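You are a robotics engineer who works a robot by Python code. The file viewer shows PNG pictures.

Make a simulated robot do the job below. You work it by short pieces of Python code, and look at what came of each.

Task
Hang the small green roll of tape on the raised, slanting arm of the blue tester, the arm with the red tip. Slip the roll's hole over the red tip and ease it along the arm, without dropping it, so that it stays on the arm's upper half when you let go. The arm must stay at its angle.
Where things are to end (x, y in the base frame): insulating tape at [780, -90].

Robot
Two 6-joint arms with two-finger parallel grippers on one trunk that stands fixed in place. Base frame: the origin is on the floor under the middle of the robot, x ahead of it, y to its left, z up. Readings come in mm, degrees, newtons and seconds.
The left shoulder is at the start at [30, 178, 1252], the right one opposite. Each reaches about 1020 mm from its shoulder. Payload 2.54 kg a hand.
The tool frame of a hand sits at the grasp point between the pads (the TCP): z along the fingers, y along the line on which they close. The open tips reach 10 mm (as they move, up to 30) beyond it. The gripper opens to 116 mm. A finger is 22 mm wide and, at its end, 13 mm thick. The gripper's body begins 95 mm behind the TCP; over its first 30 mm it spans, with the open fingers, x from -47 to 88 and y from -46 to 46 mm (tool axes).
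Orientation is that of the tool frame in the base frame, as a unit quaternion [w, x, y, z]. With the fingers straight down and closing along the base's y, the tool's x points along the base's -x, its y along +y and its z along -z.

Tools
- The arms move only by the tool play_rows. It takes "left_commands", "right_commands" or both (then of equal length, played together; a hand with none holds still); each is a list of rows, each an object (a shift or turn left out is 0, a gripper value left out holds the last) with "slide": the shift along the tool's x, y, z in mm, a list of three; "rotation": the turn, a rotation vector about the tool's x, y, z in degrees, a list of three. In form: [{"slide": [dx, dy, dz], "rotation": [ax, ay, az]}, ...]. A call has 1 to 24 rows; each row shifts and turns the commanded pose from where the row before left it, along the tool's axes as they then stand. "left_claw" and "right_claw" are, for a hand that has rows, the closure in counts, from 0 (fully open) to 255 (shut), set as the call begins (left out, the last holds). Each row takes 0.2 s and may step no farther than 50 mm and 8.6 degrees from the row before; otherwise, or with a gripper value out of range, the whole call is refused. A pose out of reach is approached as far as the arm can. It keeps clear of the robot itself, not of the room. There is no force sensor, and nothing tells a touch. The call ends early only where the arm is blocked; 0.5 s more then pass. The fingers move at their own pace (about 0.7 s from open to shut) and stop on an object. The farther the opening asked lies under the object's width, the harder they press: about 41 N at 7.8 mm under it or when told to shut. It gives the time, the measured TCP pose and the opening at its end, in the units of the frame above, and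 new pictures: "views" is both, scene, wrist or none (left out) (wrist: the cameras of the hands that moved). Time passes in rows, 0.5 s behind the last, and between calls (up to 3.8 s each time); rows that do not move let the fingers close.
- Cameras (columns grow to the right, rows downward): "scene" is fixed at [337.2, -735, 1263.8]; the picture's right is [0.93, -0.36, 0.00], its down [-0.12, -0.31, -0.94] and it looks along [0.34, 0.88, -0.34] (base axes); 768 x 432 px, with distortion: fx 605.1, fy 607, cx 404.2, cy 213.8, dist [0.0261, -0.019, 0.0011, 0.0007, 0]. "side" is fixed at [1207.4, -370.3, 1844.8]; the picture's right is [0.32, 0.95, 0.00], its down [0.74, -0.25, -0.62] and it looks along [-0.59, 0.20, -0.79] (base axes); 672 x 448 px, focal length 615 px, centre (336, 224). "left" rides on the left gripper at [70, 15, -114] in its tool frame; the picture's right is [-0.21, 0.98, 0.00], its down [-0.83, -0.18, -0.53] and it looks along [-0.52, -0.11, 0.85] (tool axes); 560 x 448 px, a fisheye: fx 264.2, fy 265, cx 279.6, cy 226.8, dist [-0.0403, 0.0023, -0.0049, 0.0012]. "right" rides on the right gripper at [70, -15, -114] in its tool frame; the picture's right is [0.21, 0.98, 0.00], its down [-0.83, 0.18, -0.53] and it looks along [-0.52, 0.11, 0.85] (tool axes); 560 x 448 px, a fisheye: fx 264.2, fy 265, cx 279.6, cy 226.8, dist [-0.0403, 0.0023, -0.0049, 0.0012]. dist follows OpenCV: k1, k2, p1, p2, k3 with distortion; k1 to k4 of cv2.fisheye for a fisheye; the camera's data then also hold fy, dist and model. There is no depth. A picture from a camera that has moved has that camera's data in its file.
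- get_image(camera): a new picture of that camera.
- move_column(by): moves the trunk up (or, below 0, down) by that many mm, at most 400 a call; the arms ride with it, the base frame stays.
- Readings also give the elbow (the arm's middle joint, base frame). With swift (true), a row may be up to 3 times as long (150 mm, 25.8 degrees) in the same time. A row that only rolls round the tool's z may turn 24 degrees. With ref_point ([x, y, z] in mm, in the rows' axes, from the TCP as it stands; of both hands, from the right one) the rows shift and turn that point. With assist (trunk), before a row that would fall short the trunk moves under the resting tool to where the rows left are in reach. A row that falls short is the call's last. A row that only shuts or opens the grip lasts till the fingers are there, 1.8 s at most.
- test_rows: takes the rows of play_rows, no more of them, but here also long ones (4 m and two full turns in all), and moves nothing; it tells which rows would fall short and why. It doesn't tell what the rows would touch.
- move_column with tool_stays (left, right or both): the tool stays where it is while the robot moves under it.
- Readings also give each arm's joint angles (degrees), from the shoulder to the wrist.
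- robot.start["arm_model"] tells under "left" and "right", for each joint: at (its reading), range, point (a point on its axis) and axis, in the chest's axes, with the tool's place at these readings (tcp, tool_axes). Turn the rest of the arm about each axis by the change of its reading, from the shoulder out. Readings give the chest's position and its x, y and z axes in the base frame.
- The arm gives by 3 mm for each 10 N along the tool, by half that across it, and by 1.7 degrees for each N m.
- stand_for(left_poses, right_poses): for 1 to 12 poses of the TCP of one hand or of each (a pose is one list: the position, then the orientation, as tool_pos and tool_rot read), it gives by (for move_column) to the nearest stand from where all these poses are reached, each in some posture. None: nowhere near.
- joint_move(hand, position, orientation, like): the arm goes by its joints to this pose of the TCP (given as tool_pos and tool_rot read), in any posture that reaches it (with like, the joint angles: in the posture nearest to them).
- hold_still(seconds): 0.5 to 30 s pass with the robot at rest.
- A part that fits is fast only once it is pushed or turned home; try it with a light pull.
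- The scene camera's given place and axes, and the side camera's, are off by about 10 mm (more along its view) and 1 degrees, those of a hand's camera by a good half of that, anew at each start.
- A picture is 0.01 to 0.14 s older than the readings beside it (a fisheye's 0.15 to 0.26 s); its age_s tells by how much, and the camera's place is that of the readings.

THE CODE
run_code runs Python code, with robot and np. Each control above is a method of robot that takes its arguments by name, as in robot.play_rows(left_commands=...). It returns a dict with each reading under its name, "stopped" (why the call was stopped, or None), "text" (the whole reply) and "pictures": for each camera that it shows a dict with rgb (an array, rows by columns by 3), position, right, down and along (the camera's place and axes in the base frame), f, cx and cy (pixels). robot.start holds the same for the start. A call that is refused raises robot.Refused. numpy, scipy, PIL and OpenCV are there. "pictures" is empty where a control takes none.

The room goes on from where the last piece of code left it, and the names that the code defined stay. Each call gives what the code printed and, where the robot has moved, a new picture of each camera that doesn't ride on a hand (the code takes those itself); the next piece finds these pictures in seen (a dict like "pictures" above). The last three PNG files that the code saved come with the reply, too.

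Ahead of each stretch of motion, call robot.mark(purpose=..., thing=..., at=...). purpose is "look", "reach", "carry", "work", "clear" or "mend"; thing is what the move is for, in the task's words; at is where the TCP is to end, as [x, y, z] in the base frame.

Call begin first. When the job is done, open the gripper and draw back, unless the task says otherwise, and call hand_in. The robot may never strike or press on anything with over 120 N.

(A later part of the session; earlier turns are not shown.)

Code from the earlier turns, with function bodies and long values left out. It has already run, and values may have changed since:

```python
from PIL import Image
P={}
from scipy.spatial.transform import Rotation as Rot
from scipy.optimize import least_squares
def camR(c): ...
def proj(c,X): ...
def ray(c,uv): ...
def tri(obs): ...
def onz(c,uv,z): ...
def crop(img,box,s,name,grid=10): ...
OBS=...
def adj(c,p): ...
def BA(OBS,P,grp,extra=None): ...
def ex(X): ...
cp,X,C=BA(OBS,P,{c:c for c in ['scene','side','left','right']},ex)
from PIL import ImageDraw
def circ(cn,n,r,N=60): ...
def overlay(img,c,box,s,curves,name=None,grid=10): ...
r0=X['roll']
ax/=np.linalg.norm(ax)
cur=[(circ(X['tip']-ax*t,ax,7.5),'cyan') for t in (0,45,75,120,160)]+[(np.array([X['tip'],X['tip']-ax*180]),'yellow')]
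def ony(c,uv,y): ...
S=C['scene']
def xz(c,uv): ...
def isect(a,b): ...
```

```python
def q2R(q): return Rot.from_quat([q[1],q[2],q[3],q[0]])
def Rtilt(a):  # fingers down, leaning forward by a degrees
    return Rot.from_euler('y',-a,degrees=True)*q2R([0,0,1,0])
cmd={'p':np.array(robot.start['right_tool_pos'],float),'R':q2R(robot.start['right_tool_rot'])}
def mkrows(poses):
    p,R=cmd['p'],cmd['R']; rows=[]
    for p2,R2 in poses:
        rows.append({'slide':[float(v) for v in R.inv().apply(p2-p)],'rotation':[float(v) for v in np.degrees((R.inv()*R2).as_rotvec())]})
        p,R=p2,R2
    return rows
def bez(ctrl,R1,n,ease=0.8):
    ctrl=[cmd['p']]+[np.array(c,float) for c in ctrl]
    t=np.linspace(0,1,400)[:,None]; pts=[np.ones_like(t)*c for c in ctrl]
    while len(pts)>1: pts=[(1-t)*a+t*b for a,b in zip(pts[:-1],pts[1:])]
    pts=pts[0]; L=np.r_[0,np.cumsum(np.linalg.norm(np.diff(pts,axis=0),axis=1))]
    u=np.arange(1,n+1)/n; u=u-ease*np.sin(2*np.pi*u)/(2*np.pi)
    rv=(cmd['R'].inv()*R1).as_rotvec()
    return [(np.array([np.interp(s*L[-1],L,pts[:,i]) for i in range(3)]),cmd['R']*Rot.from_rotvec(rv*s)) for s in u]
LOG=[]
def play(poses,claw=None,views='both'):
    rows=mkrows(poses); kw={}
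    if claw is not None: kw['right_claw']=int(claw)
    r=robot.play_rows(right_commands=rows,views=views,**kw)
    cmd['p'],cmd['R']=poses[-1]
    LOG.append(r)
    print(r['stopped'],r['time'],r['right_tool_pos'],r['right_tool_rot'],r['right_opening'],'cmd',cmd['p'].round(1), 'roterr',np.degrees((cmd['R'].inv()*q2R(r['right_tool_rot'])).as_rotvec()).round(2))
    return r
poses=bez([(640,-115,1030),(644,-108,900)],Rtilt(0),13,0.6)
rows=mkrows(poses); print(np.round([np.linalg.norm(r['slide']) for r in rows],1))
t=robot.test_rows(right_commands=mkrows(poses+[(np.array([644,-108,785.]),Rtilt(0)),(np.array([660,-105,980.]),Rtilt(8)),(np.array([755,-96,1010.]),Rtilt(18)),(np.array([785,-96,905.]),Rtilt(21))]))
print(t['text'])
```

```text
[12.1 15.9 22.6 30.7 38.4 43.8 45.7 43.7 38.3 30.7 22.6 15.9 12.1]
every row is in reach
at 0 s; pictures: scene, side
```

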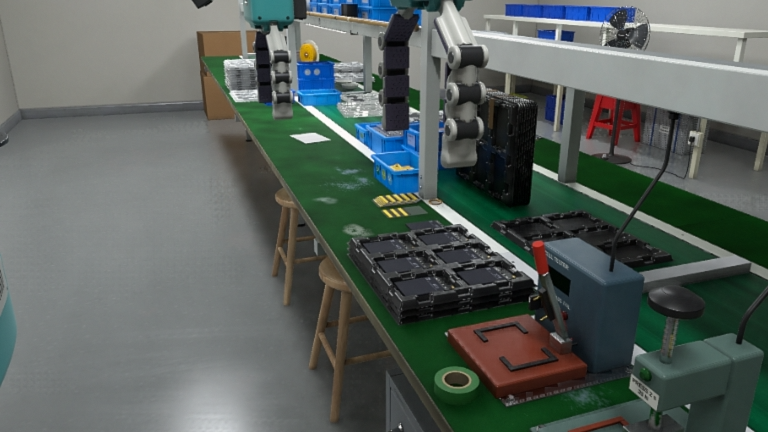

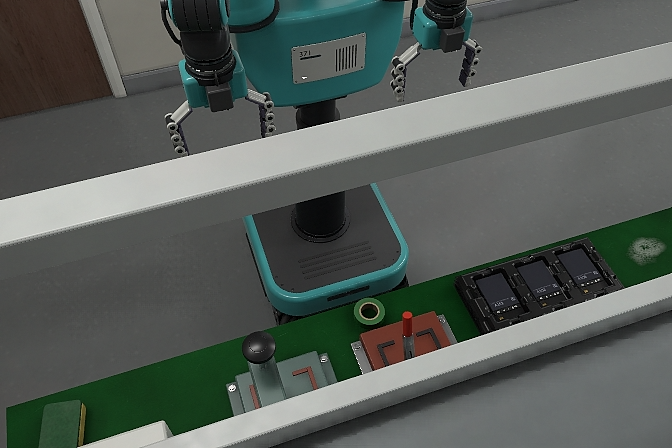

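```python
robot.mark(purpose='reach',thing='small green roll of tape',at=[644,-108,786])
r1=play(poses,claw=79)
print(r1['text'])
P['right1']=robot.get_image(camera='right')['pictures']['right']
P['scene1']=robot.get_image(camera='scene')['pictures']['scene']
P['left1']=robot.get_image(camera='left')['pictures']['left']
P['side1']=robot.get_image(camera='side')['pictures']['side']
Image.fromarray(P['right1']['rgb']).resize((1120,896),Image.LANCZOS).save('a.png')
crop(P['scene1']['rgb'],(400,190,540,410),5,'b.png')
```

```text
None 3.9 [642.0, -107.2, 901.8] [-0.001, 0.0, 1.0, 0.0] 80.0 cmd [ 644. -108.  900.] roterr [0.   0.11 0.  ]
time: 3.9
left_tool_pos: [452.0, 76.4, 1135.0]
left_tool_rot: [-0.001, 0.0, 1.0, -0.001]
left_opening: 116.0
left_joint angles: [-13.7, 13.7, 0.0, 130.8, -0.1, 89.9, 13.7]
left_elbow: [112.6, 155.9, 1594.4]
right_tool_pos: [642.0, -107.2, 901.8]
right_tool_rot: [-0.001, 0.0, 1.0, 0.0]
right_opening: 80.0
right_joint angles: [-6.7, 63.5, 0.0, 143.0, 0.0, 89.9, 6.7]
right_elbow: [346.5, -142.3, 1407.8]
right joints allow a turn about the tool's z of: [160.0, -170.0]
trunk travel left (down, up): [-300.0, 240.0]
chest position: [5.0, 0.2, 1250.7]
chest axes: [[1.0, 0.0, -0.0032], [0.0, 1.0, 0.0], [0.0032, 0.0, 1.0]]
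at 4 s; pictures: scene, side, a.png, b.png
```

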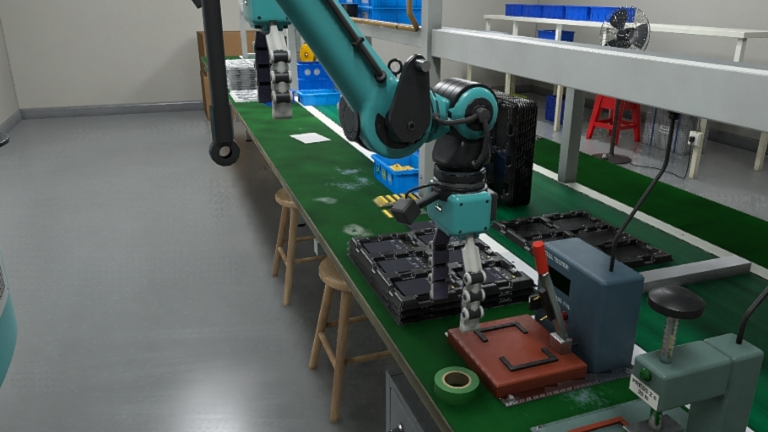

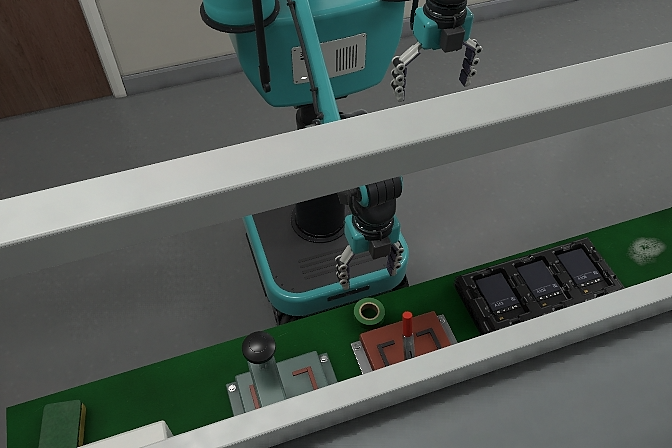

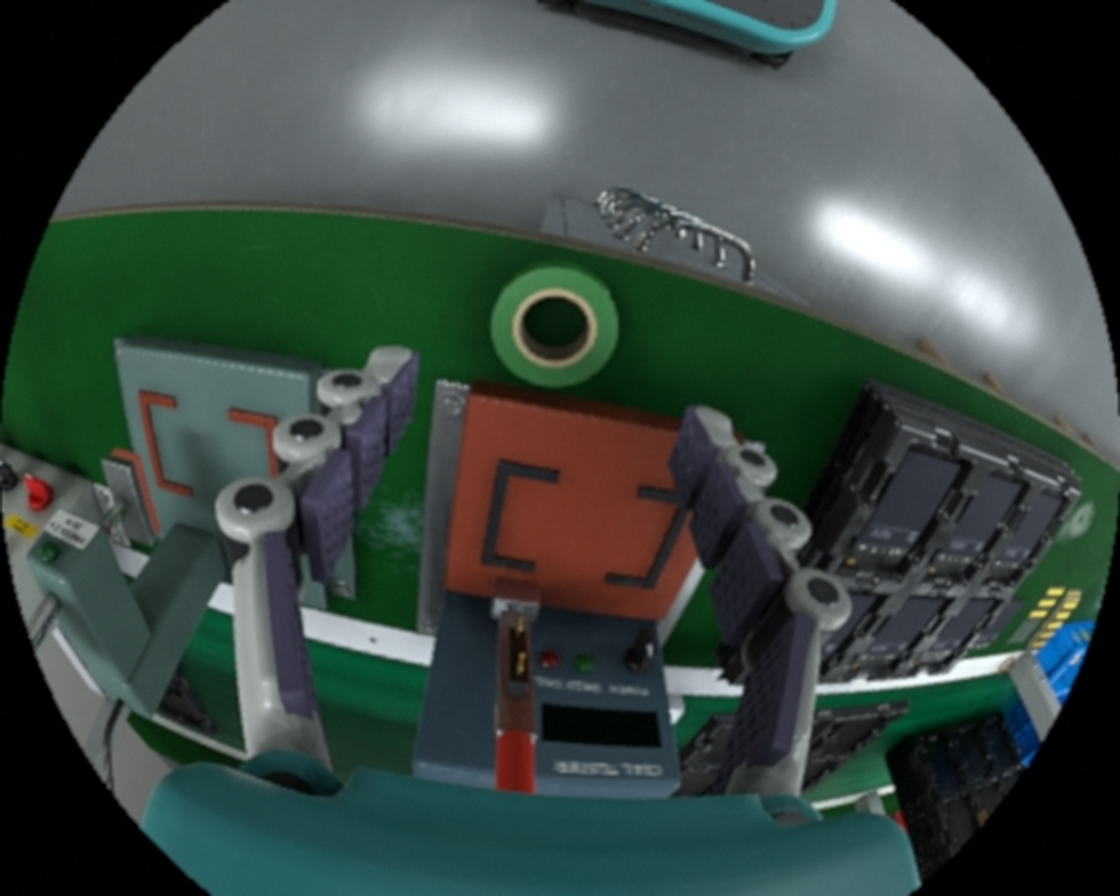

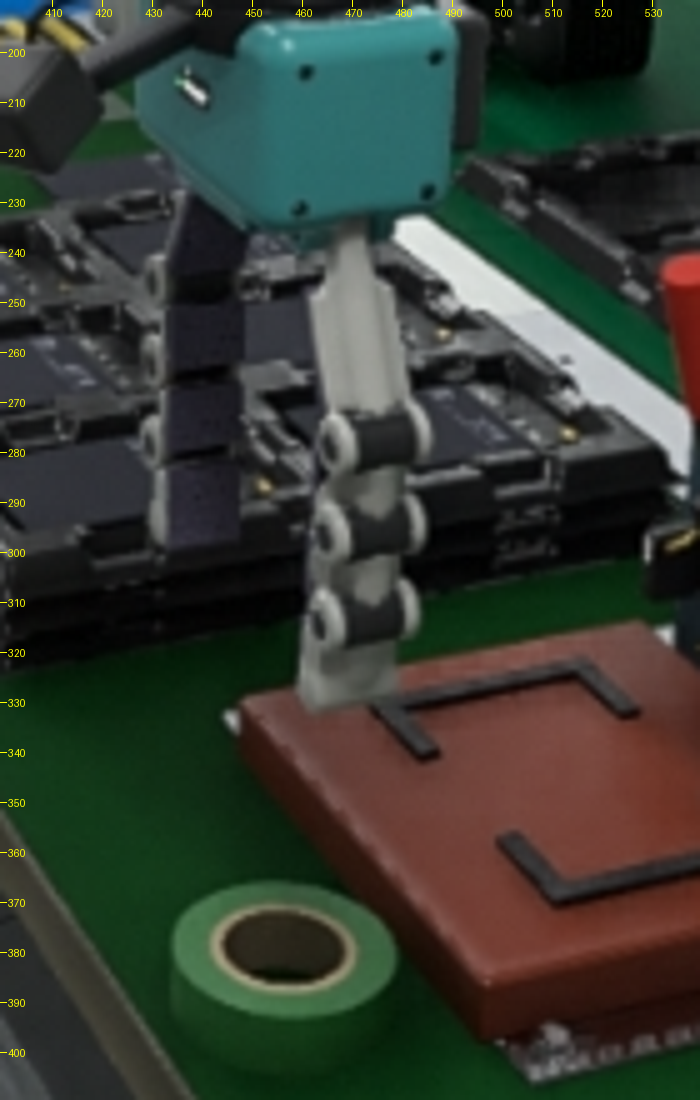

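```python
for k in ['right','right1','left','left1']: print(k,P[k]['position'],P[k]['along'],P[k]['right'])
print(robot.start['pictures'].keys(), r1['pictures']['right']['position'])
crop(P['right1']['rgb'],(170,120,380,320),5,'a.png')
crop(P['right1']['rgb'],(225,285,295,405),9,'b.png',5)
crop(P['scene1']['rgb'],(420,260,495,340),12,'c.png',5)
```

```text
right [ 438.9 -322.4 1283.1] [ 0.5209  0.1149 -0.8459] [-2.146e-01  9.767e-01  5.000e-04]
right1 [ 572.1 -122.6 1015.6] [ 0.5199  0.1155 -0.8464] [-0.2149  0.9767  0.0013]
left [ 383.4   91.8 1248.6] [ 0.5214 -0.115  -0.8456] [2.161e-01 9.764e-01 4.000e-04]
left1 [ 383.2   92.8 1247.7] [ 0.5206 -0.1135 -0.8462] [2.141e-01 9.768e-01 7.000e-04]
dict_keys(['scene', 'right', 'left', 'side']) [ 572.1 -122.6 1015.6]
at 4 s; pictures: a.png, b.png, c.png
```

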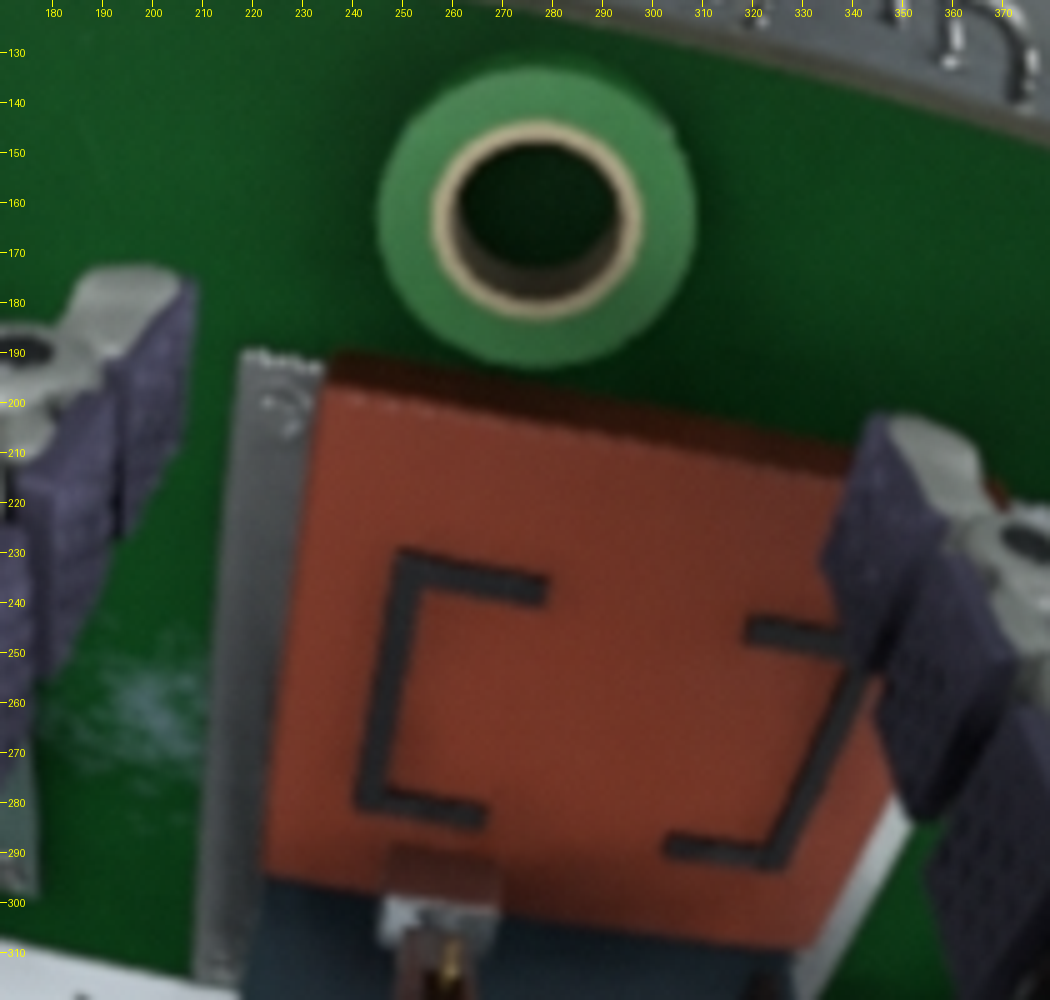

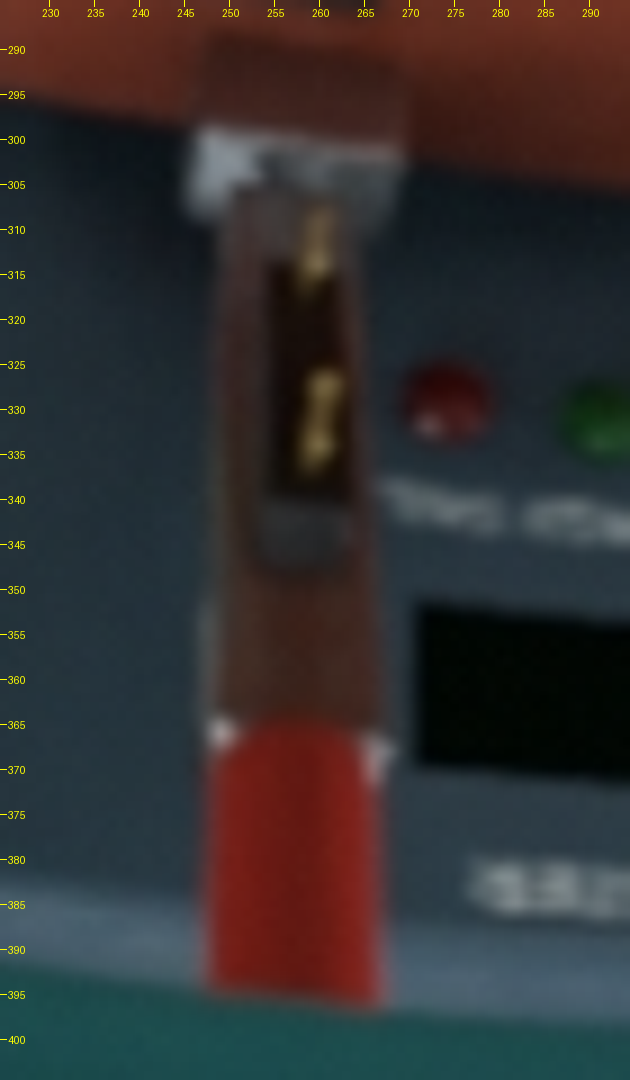

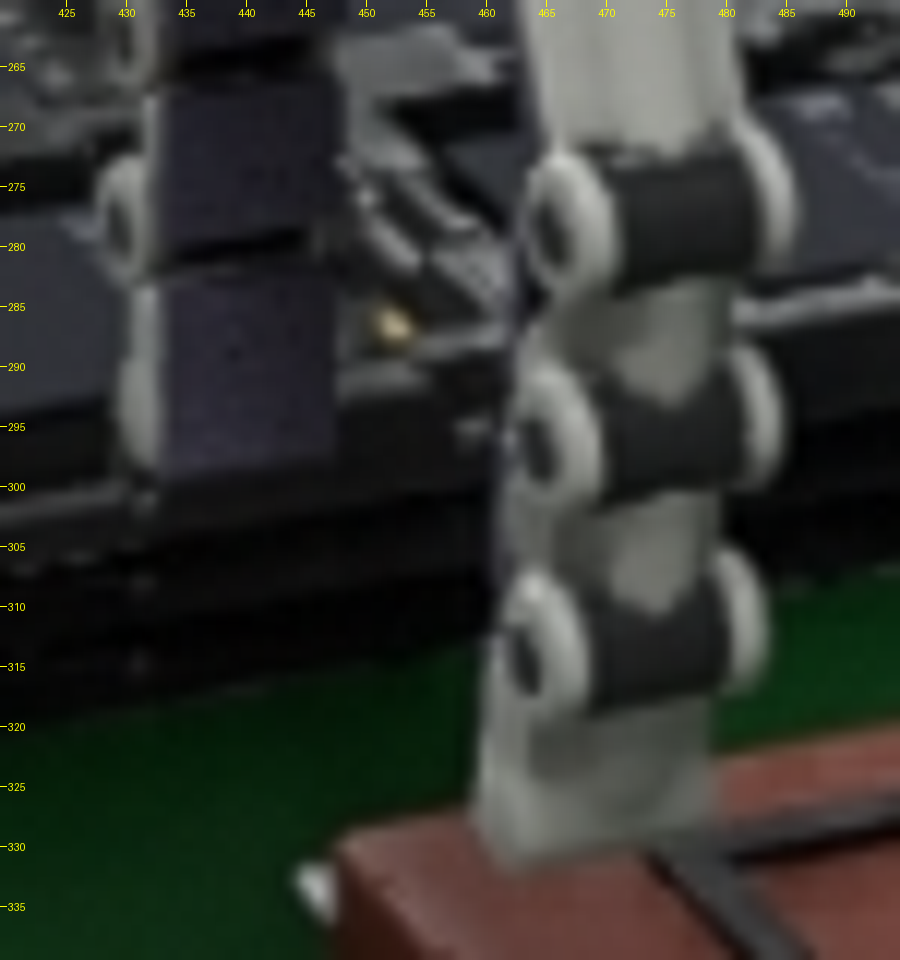

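```python
def darkc(img,uv,r=5):
    g=img.astype(float).mean(2); u,v=uv
    for _ in range(4):
        ys,xs=np.mgrid[int(v)-r-1:int(v)+r+3,int(u)-r-1:int(u)+r+3]
        m=(xs-u)**2+(ys-v)**2<=r*r; gg=g[ys,xs]; th=(gg[m].min()+np.percentile(gg[m],90))/2
        w=np.clip(th-gg,0,None)*m; u,v=(w*xs).sum()/w.sum(),(w*ys).sum()/w.sum()
    return (round(u,2),round(v,2))
a=crop(P['right']['rgb'],(50,165,190,290),5,None); b=crop(P['right']['rgb'],(350,210,480,345),5,None)
c_=crop(P['right1']['rgb'],(100,160,220,275),5,None); d_=crop(P['right1']['rgb'],(320,190,440,320),5,None)
im=Image.new('RGB',(1350,1330)); im.paste(a,(0,0)); im.paste(b,(700,0)); im.paste(c_,(0,680)); im.paste(d_,(700,680)); im.save('a.png')
for k,l in [('right',[((129.5,197.3),6),((102,226),9),((69.5,262),11)]),('right1',[((173.5,190.2),7),((153.5,214.5),9),((126.5,249),11)])]:
    print(k,[darkc(P[k]['rgb'],*x) for x in l])
```

```text
right [(np.float64(129.4), np.float64(196.82)), (np.float64(102.01), np.float64(224.13)), (np.float64(69.24), np.float64(262.09))]
right1 [(np.float64(173.26), np.float64(187.99)), (np.float64(152.93), np.float64(213.69)), (np.float64(126.37), np.float64(248.23))]
at 4 s; pictures: a.png
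```

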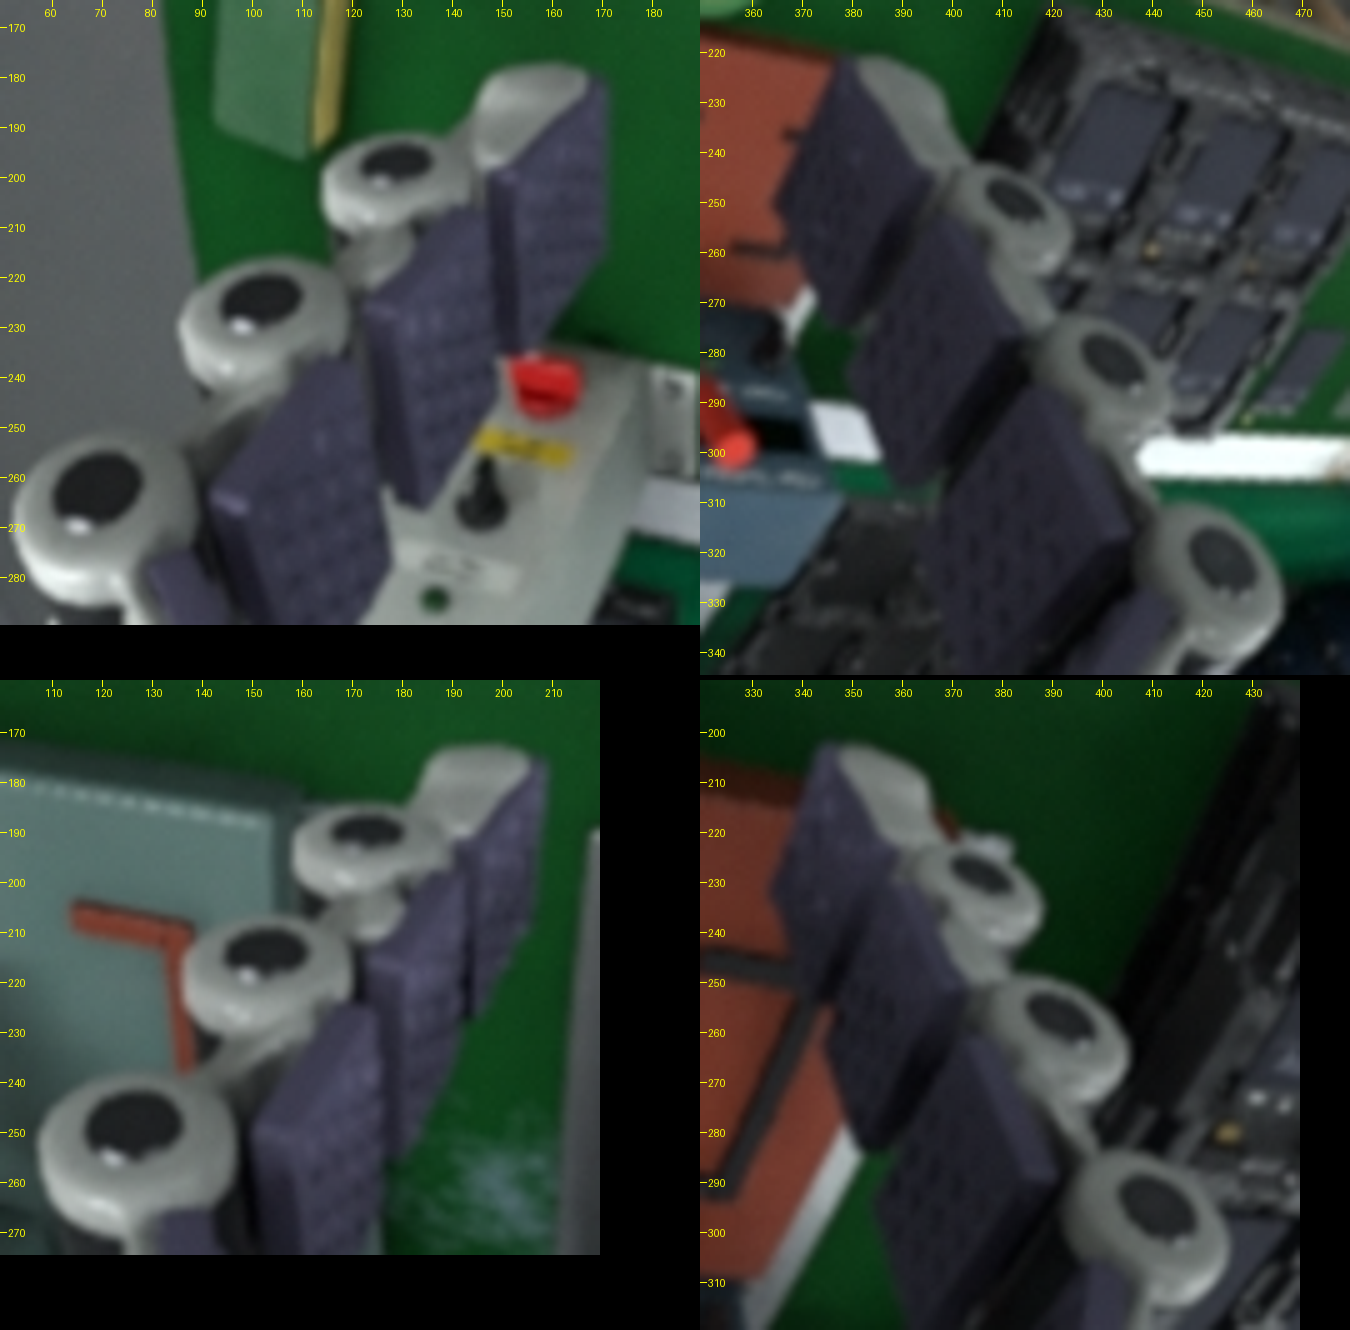

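```python
from scipy.ndimage import map_coordinates
def ringpts(c,cn,n,r,dr=4,N=24):
    img=c['rgb'].astype(float); out=[]
    ch=img[...,0]
    for k in range(N):
        rs=np.linspace(r-dr,r+dr,33)
        pts=np.array([circ(cn,n,x,N)[k] for x in rs]); uv=proj(c,pts)
        v=map_coordinates(ch,[uv[:,1],uv[:,0]],order=3,mode='nearest',prefilter=True)
        i=np.argmax(v)
        if 2<i<30: out.append(uv[i])
    return np.array(out)
OBS['bNR']['right1']=(250.9,233.5); OBS['bFR']['right1']=(243.7,279.1); OBS['bFL']['right1']=(323.9,290.9)
OBS['pNR']['right1']=(233.9,197.1); OBS['pFR']['right1']=(221.9,293.9); OBS['pFL']['right1']=(331.5,309.5)
OBS['roll']['right1']=(276.8,163.6)
OBS['pin1']={'scene':(533,299.3),'right1':(260.6,327.0)}
OBS['pin2']={'scene':(540,319.3),'right1':(260.0,308.0)}
def toolpose(c,side='right'):
    # tool pose that goes with a hand camera's data
    return None
ST={0:dict(p=P['right']['position']-q2R([0,0,1,0]).apply([70,-15,-114]),R=q2R(robot.start['right_tool_rot']),o=115.8),
    1:dict(p=np.array(r1['right_tool_pos']),R=q2R(r1['right_tool_rot']),o=80.0)}
print(ST[0]['p'],robot.start['right_tool_pos'])
# finger features: (stop, camera, kind, side, uv)
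FO=[(0,'right','K3',-1,(128.7,196.9)),(0,'right','K2',-1,(101.9,224.5)),(0,'right','K1',-1,(69.1,262.5)),
(0,'right','K3',1,(412.5,249.7)),(0,'right','K2',1,(432.1,281.3)),(0,'right','K1',1,(454.3,321.5)),
(0,'right','PN',-1,(170.9,180.9)),(0,'right','PF',-1,(170.9,213.9)),(0,'right','PN',1,(377.1,221.1)),(0,'right','PF',1,(364.3,250.9)),
(1,'right1','K3',-1,(172.9,189.9)),(1,'right1','K2',-1,(152.7,213.9)),(1,'right1','K1',-1,(126.3,248.3)),
(1,'right1','K3',1,(375.7,228.3)),(1,'right1','K2',1,(391.7,257.1)),(1,'right1','K1',1,(411.1,294.9)),
(1,'right1','PN',-1,(209.1,175.9)),(1,'right1','PF',-1,(205.5,209.5)),(1,'right1','PN',1,(343.5,201.9)),(1,'right1','PF',1,(333.5,231.9)),
(0,'scene','K3',-1,(447,128.7)),(0,'scene','K2',-1,(448.8,94.2)),(0,'scene','K1',-1,(450.3,56.7)),
(0,'scene','K1',1,(379.5,40)),(0,'scene','K2',1,(379.8,69.5)),(0,'scene','K3',1,(380.2,97.8)),(0,'scene','PN',1,(385,130)),(0,'scene','PF',1,(408.3,128.8)),
(1,'scene','K1',-1,(465.6,279.3)),(1,'scene','K2',-1,(464.3,296.8)),(1,'scene','K3',-1,(463.3,314.5)),(1,'scene','K3',1,(429.5,277.7)),(1,'scene','PN',1,(432.8,299.2)),(1,'scene','PF',1,(447.6,297.6))]
GRP={'scene':'scene','side':'side','left':'left','right':'right','right1':'right'}
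CST={'right':0,'right1':1}
def BA2(verbose=True):
    names=list(OBS); G=['scene','side','left','right']; S_=sorted(ST)
    X0=np.array([tri([(P[c],uv) for c,uv in OBS[k].items()])[0] for k in names])
    def un(x):
        i=0; cp={g:x[6*j:6*j+6] for j,g in enumerate(G)}; i=24
        sp={s:x[i+8*j:i+8*j+8] for j,s in enumerate(S_)}; i+=8*len(S_)
        fg=x[i:i+6]; i+=6
        Xs=dict(zip(names,x[i:].reshape(-1,3)))
        Cc={}
        for c,g in GRP.items():
            cc=adj(P[c],cp[g])
            if c in CST:
                s=CST[c]; dR=Rot.from_rotvec(np.radians(sp[s][3:6]))
                cc['position']=ST[s]['p']+sp[s][:3]+dR.apply(cc['position']-ST[s]['p'])
                for k in('right','down','along'): cc[k]=dR.apply(cc[k])
            Cc[c]=cc
        return cp,sp,fg,Xs,Cc
    def fpt(s,kind,sd,sp,fg):
        e=sp[s][6]; h=ST[s]['o']/2+sp[s][7]
        if kind[0]=='K': t=[fg[0],sd*(h+fg[1]),e-fg[1+int(kind[1])]]
        else: t=[fg[5]*(1 if kind=='PN' else -1),sd*h,e]
        return ST[s]['p']+sp[s][:3]+(Rot.from_rotvec(np.radians(sp[s][3:6]))*ST[s]['R']).apply(t)
    def f(x):
        cp,sp,fg,Xs,Cc=un(x); r=[]
        for k in names:
            for c,uv in OBS[k].items(): r+=list((proj(Cc[c],Xs[k])[0]-uv)/(0.8 if k[0]=='p' or k=='redb' else 0.4))
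        for s,c,kind,sd,uv in FO: r+=list((proj(Cc[c],fpt(s,kind,sd,sp,fg))[0]-uv)/(0.5 if kind[0]=='K' else 0.8))
        for g in G:
            sg=np.array([6,6,12,.6,.6,.6]) if g in('scene','side') else np.array([3,3,5,.35,.35,.35])
            r+=list(cp[g]/sg)
        for s in S_: r+=list(sp[s][:6]/np.array([1,1,1,.1,.1,.1]))+[sp[s][7]/0.5]
        r+=[(sp[0][6]-10)/1.0]
        return np.array(r+ex(Xs))
    x0=np.r_[np.zeros(24),np.tile([0,0,0,0,0,0,15,0],len(S_)),[15,10,80,55,28,11],X0.ravel()]
    s=least_squares(f,x0,loss='soft_l1',x_scale='jac')
    cp,sp,fg,Xs,Cc=un(s.x)
    sd=np.sqrt(np.diag(np.linalg.inv(s.jac.T@s.jac)))[-3*len(names):].reshape(-1,3)
    if verbose:
        for g in G: print(g,cp[g].round(2))
        for k in S_: print('stop',k,sp[k].round(2))
        print('finger',fg.round(1))
        for k,d in zip(names,sd): print(k,Xs[k].round(1),d.round(1),{c:np.round(proj(Cc[c],Xs[k])[0]-uv,1).tolist() for c,uv in OBS[k].items()})
        print([(s_,c,kind,sd_,np.round(proj(Cc[c],fpt(s_,kind,sd_,sp,fg))[0]-uv,1).tolist()) for s_,c,kind,sd_,uv in FO])
    return cp,sp,fg,Xs,Cc
cp,sp,fg,X,C=BA2()
```

```text
[ 508.9 -307.4 1169.1] [510.5, -307.0, 1168.5]
scene [ -7.86  -4.46 -15.88   0.47  -0.2    0.31]
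side [-0.49  4.31 -1.79  0.41 -0.49 -0.21]
left [ 2.33  3.35 17.16  0.32 -0.27  0.38]
right [ 2.96  0.41  1.09 -0.29  0.02 -0.15]
stop 0 [ 0.47  0.33  0.23  0.03 -0.04  0.   10.03  0.09]
stop 1 [-1.030e+00 -4.700e-01 -2.700e-01  2.000e-02  1.000e-02  1.000e-02
  2.457e+01  2.300e-01]
finger [11.8 12.7 74.6 50.4 26.2 10.7]
roll [ 651.1 -105.1  767.8] [1.6 1.3 2. ] {'scene': [-0.2, 0.1], 'side': [0.1, -0.1], 'left': [0.2, -0.0], 'right': [0.1, 0.1], 'right1': [-0.3, 0.0]}
tip [773.  -93.8 949.8] [1.7 1.3 1.7] {'scene': [-0.2, 0.0], 'side': [-0.0, 0.1], 'left': [0.0, 0.0], 'right': [-0.1, 0.1]}
redb [784.9 -94.2 905.1] [1.9 1.6 2. ] {'scene': [-0.1, -0.1], 'side': [-0.3, 0.2], 'left': [0.2, 0.0], 'right': [0.1, -0.0]}
bNR [ 731.9 -116.3  773.7] [1.8 1.3 2. ] {'scene': [0.6, -0.1], 'side': [-0.1, -0.1], 'left': [0.2, 0.6], 'right': [-0.1, -0.1], 'right1': [0.2, -0.6]}
bNL [731.1  -9.1 773.6] [1.8 1.6 2. ] {'scene': [0.3, -0.0], 'side': [0.0, -0.1], 'left': [0.0, -0.4]}
bFR [ 803.3 -115.4  773.4] [2.1 1.4 2.1] {'scene': [-1.0, 0.1], 'left': [0.1, -0.1], 'right': [-0.1, 0.2], 'right1': [-0.3, 0.3]}
bFL [802.6  -8.9 773.6] [2.1 1.7 2.1] {'scene': [0.1, 0.3], 'left': [-0.4, -0.1], 'right1': [0.3, 0.2]}
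pNR [ 694.9 -141.   769.4] [1.7 1.4 2.1] {'scene': [-0.4, 0.5], 'side': [-0.0, 0.2], 'left': [-0.5, 0.3], 'right': [1.0, 1.4], 'right1': [-0.0, -0.0]}
pNL [693.6  16.6 769.4] [2.  2.  2.1] {'scene': [-0.6, 0.1], 'side': [0.3, 0.3], 'left': [-0.4, 0.4]}
pFL [841.6  16.3 769.3] [2.5 2.  2.2] {'scene': [0.0, -0.5], 'left': [-0.1, 0.0], 'right1': [-0.1, -0.2]}
pFR [ 841.6 -140.9  769.4] [2.4 1.6 2.1] {'scene': [0.0, 0.1], 'right': [-0.1, 0.2], 'right1': [0.1, -0.1]}
boxTR [ 856.  -138.8  895.3] [2.6 2.1 2.3] {'scene': [0.1, -0.1], 'right': [0.1, -0.2]}
pin1 [773.8 -93.8 864.7] [2.3 1.5 2.2] {'scene': [0.3, -0.5], 'right1': [0.0, -0.4]}
pin2 [788.4 -93.8 828.8] [2.3 1.6 2.3] {'scene': [0.0, -0.0], 'right1': [0.0, -0.0]}
[(0, 'right', 'K3', -1, [-0.7, -0.1]), (0, 'right', 'K2', -1, [-0.4, -0.2]), (0, 'right', 'K1', -1, [0.1, 0.2]), (0, 'right', 'K3', 1, [0.4, -0.3]), (0, 'right', 'K2', 1, [-0.2, 0.0]), (0, 'right', 'K1', 1, [-1.0, 0.2]), (0, 'right', 'PN', -1, [0.2, -0.4]), (0, 'right', 'PF', -1, [-0.4, 0.9]), (0, 'right', 'PN', 1, [-0.1, -0.9]), (0, 'right', 'PF', 1, [-0.8, -1.1]), (1, 'right1', 'K3', -1, [-0.5, -0.3]), (1, 'right1', 'K2', -1, [0.3, 0.0]), (1, 'right1', 'K1', -1, [1.2, 0.5]), (1, 'right1', 'K3', 1, [1.2, 0.2]), (1, 'right1', 'K2', 1, [0.5, -0.2]), (1, 'right1', 'K1', 1, [-0.3, -0.1]), (1, 'right1', 'PN', -1, [-0.1, 0.0]), (1, 'right1', 'PF', -1, [0.4, -1.1]), (1, 'right1', 'PN', 1, [0.8, 0.6]), (1, 'right1', 'PF', 1, [-0.1, 0.2]), (0, 'scene', 'K3', -1, [0.4, 1.5]), (0, 'scene', 'K2', -1, [-0.2, -0.1]), (0, 'scene', 'K1', -1, [-0.4, -0.3]), (0, 'scene', 'K1', 1, [0.1, 0.3]), (0, 'scene', 'K2', 1, [0.0, -0.1]), (0, 'scene', 'K3', 1, [-0.2, -0.3]), (0, 'scene', 'PN', 1, [1.0, -0.2]), (0, 'scene', 'PF', 1, [0.3, -0.7]), (1, 'scene', 'K1', -1, [-0.4, -0.6]), (1,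 'scene', 'K2', -1, [0.1, 0.1]), (1, 'scene', 'K3', -1, [0.3, 0.1]), (1, 'scene', 'K3', 1, [-0.1, 0.6]), (1, 'scene', 'PN', 1, [0.5, 0.2]), (1, 'scene', 'PF', 1, [-0.1, -0.8])]
at 4 s; pictures: none, as the robot has not moved
```

```python
r0=X['roll']
cur=[(circ(r0,[0,0,1],31.2),'red'),(circ(r0,[0,0,1],17),'red'),(circ(r0-[0,0,19],[0,0,1],31.2),'red'),(circ(r0-[0,0,19],[0,0,1],17),'cyan')]
g=lambda im,gm=0.6:(255*(im/255.)**gm).astype(np.uint8)
a=overlay(g(P['scene']['rgb']),C['scene'],(425,355,490,415),10,cur,None)
b=overlay(g(P['right1']['rgb']),C['right1'],(237,122,317,202),8,cur,None)
im=Image.new('RGB',(1300,640)); im.paste(a,(0,0)); im.paste(b,(655,0)); im.save('a.png')
# average of still scene pictures for a cleaner look at the arm
acc=np.mean([robot.get_image(camera='scene')['pictures']['scene']['rgb'].astype(float) for _ in range(6)],0)
SA=acc
crop(g(SA),(522,262,577,342),14,'b.png',5)
S=C['scene']
for n,p,y in [('grey top right edge',(548.6,273),-101),('grey top mid edge',(543,276),-101),('grey bot right',(567,336),-101),('grey bot mid',(562,338),-101),('block top near corner',(541.6,292.5),-98),('block top inner',(546,290),-98),('block bot',(550,320.5),-98),('pin1 tip',(533,299.3),-94),('pin1 root',(539,296),-94),('pin2 tip',(540,319.3),-94),('pin2 root',(546.3,315.8),-94)]:
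    print(n,ony(S,p,y).round(1))
```

```text
grey top right edge [ 790.4 -101.   905.6]
grey top mid edge [ 781.5 -101.   902.5]
grey bot right [ 833.3 -101.   795.9]
grey bot mid [ 824.7 -101.   794.3]
block top near corner [783.9 -98.  875. ]
block top inner [790.9 -98.  877.7]
block bot [802.7 -98.  826.3]
pin1 tip [773.3 -94.  864.1]
pin1 root [782.9 -94.  867.6]
pin2 tip [788.2 -94.  829. ]
pin2 root [798.5 -94.  832.7]
at 4 s; pictures: a.png, b.png
```

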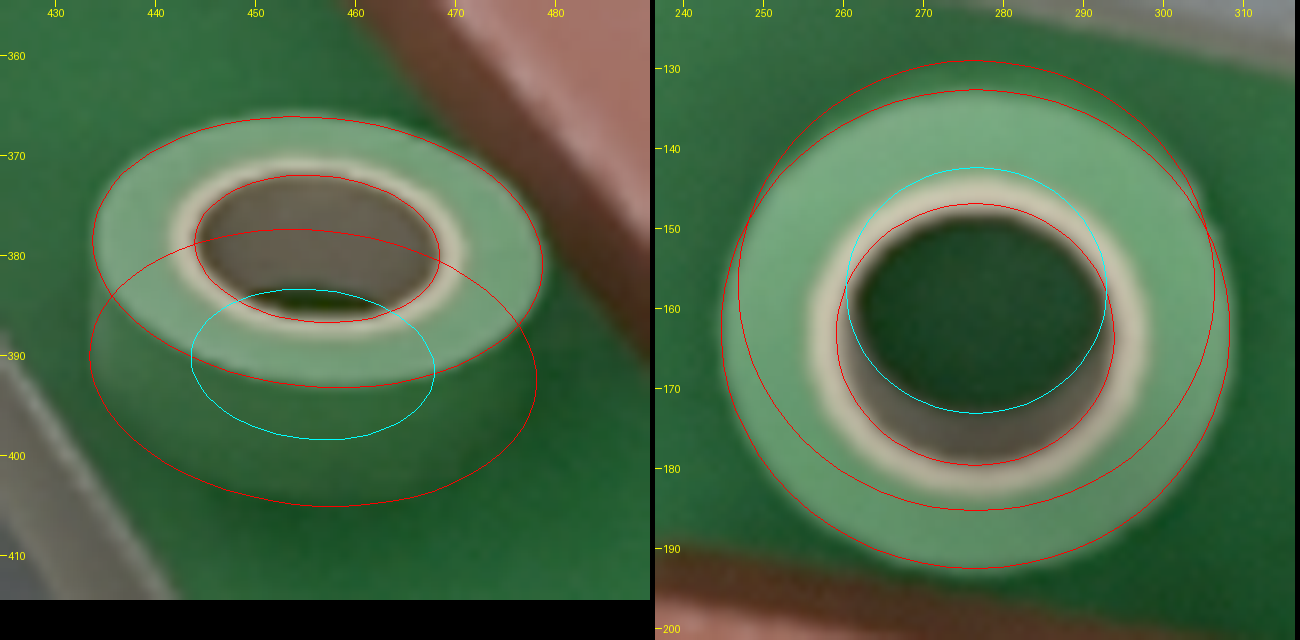

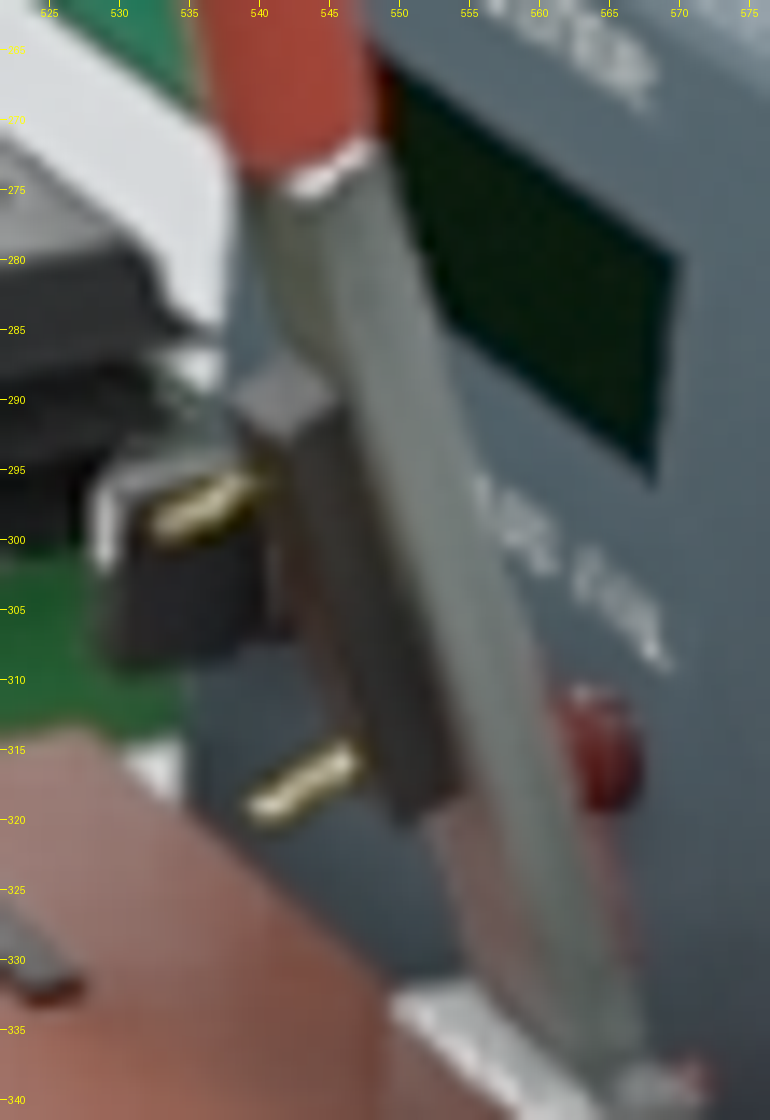

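```python
robot.mark(purpose='reach',thing='small green roll of tape',at=[651,-105,781])
r2=play(bez([(653,-105.4,850),(653,-105.4,780.3)],Rtilt(0),7,0.7))
P['right2']=robot.get_image(camera='right')['pictures']['right']
P['scene2']=robot.get_image(camera='scene')['pictures']['scene']
print(P['right2']['position'])
c2=adj(P['right2'],cp['right'])
overlay(P['right2']['rgb'],c2,(150,120,410,330),4,cur,'a.png')
overlay(g(P['scene2']['rgb']),C['scene'],(410,320,510,425),9,cur,'b.png')
```

```text
None 5.9 [651.4, -104.9, 781.1] [-0.001, 0.0, 1.0, 0.0] 80.0 cmd [ 653.  -105.4  780.3] roterr [0.   0.11 0.  ]
[ 581.3 -120.7  895.6]
at 6 s; pictures: scene, side, a.png, b.png
```

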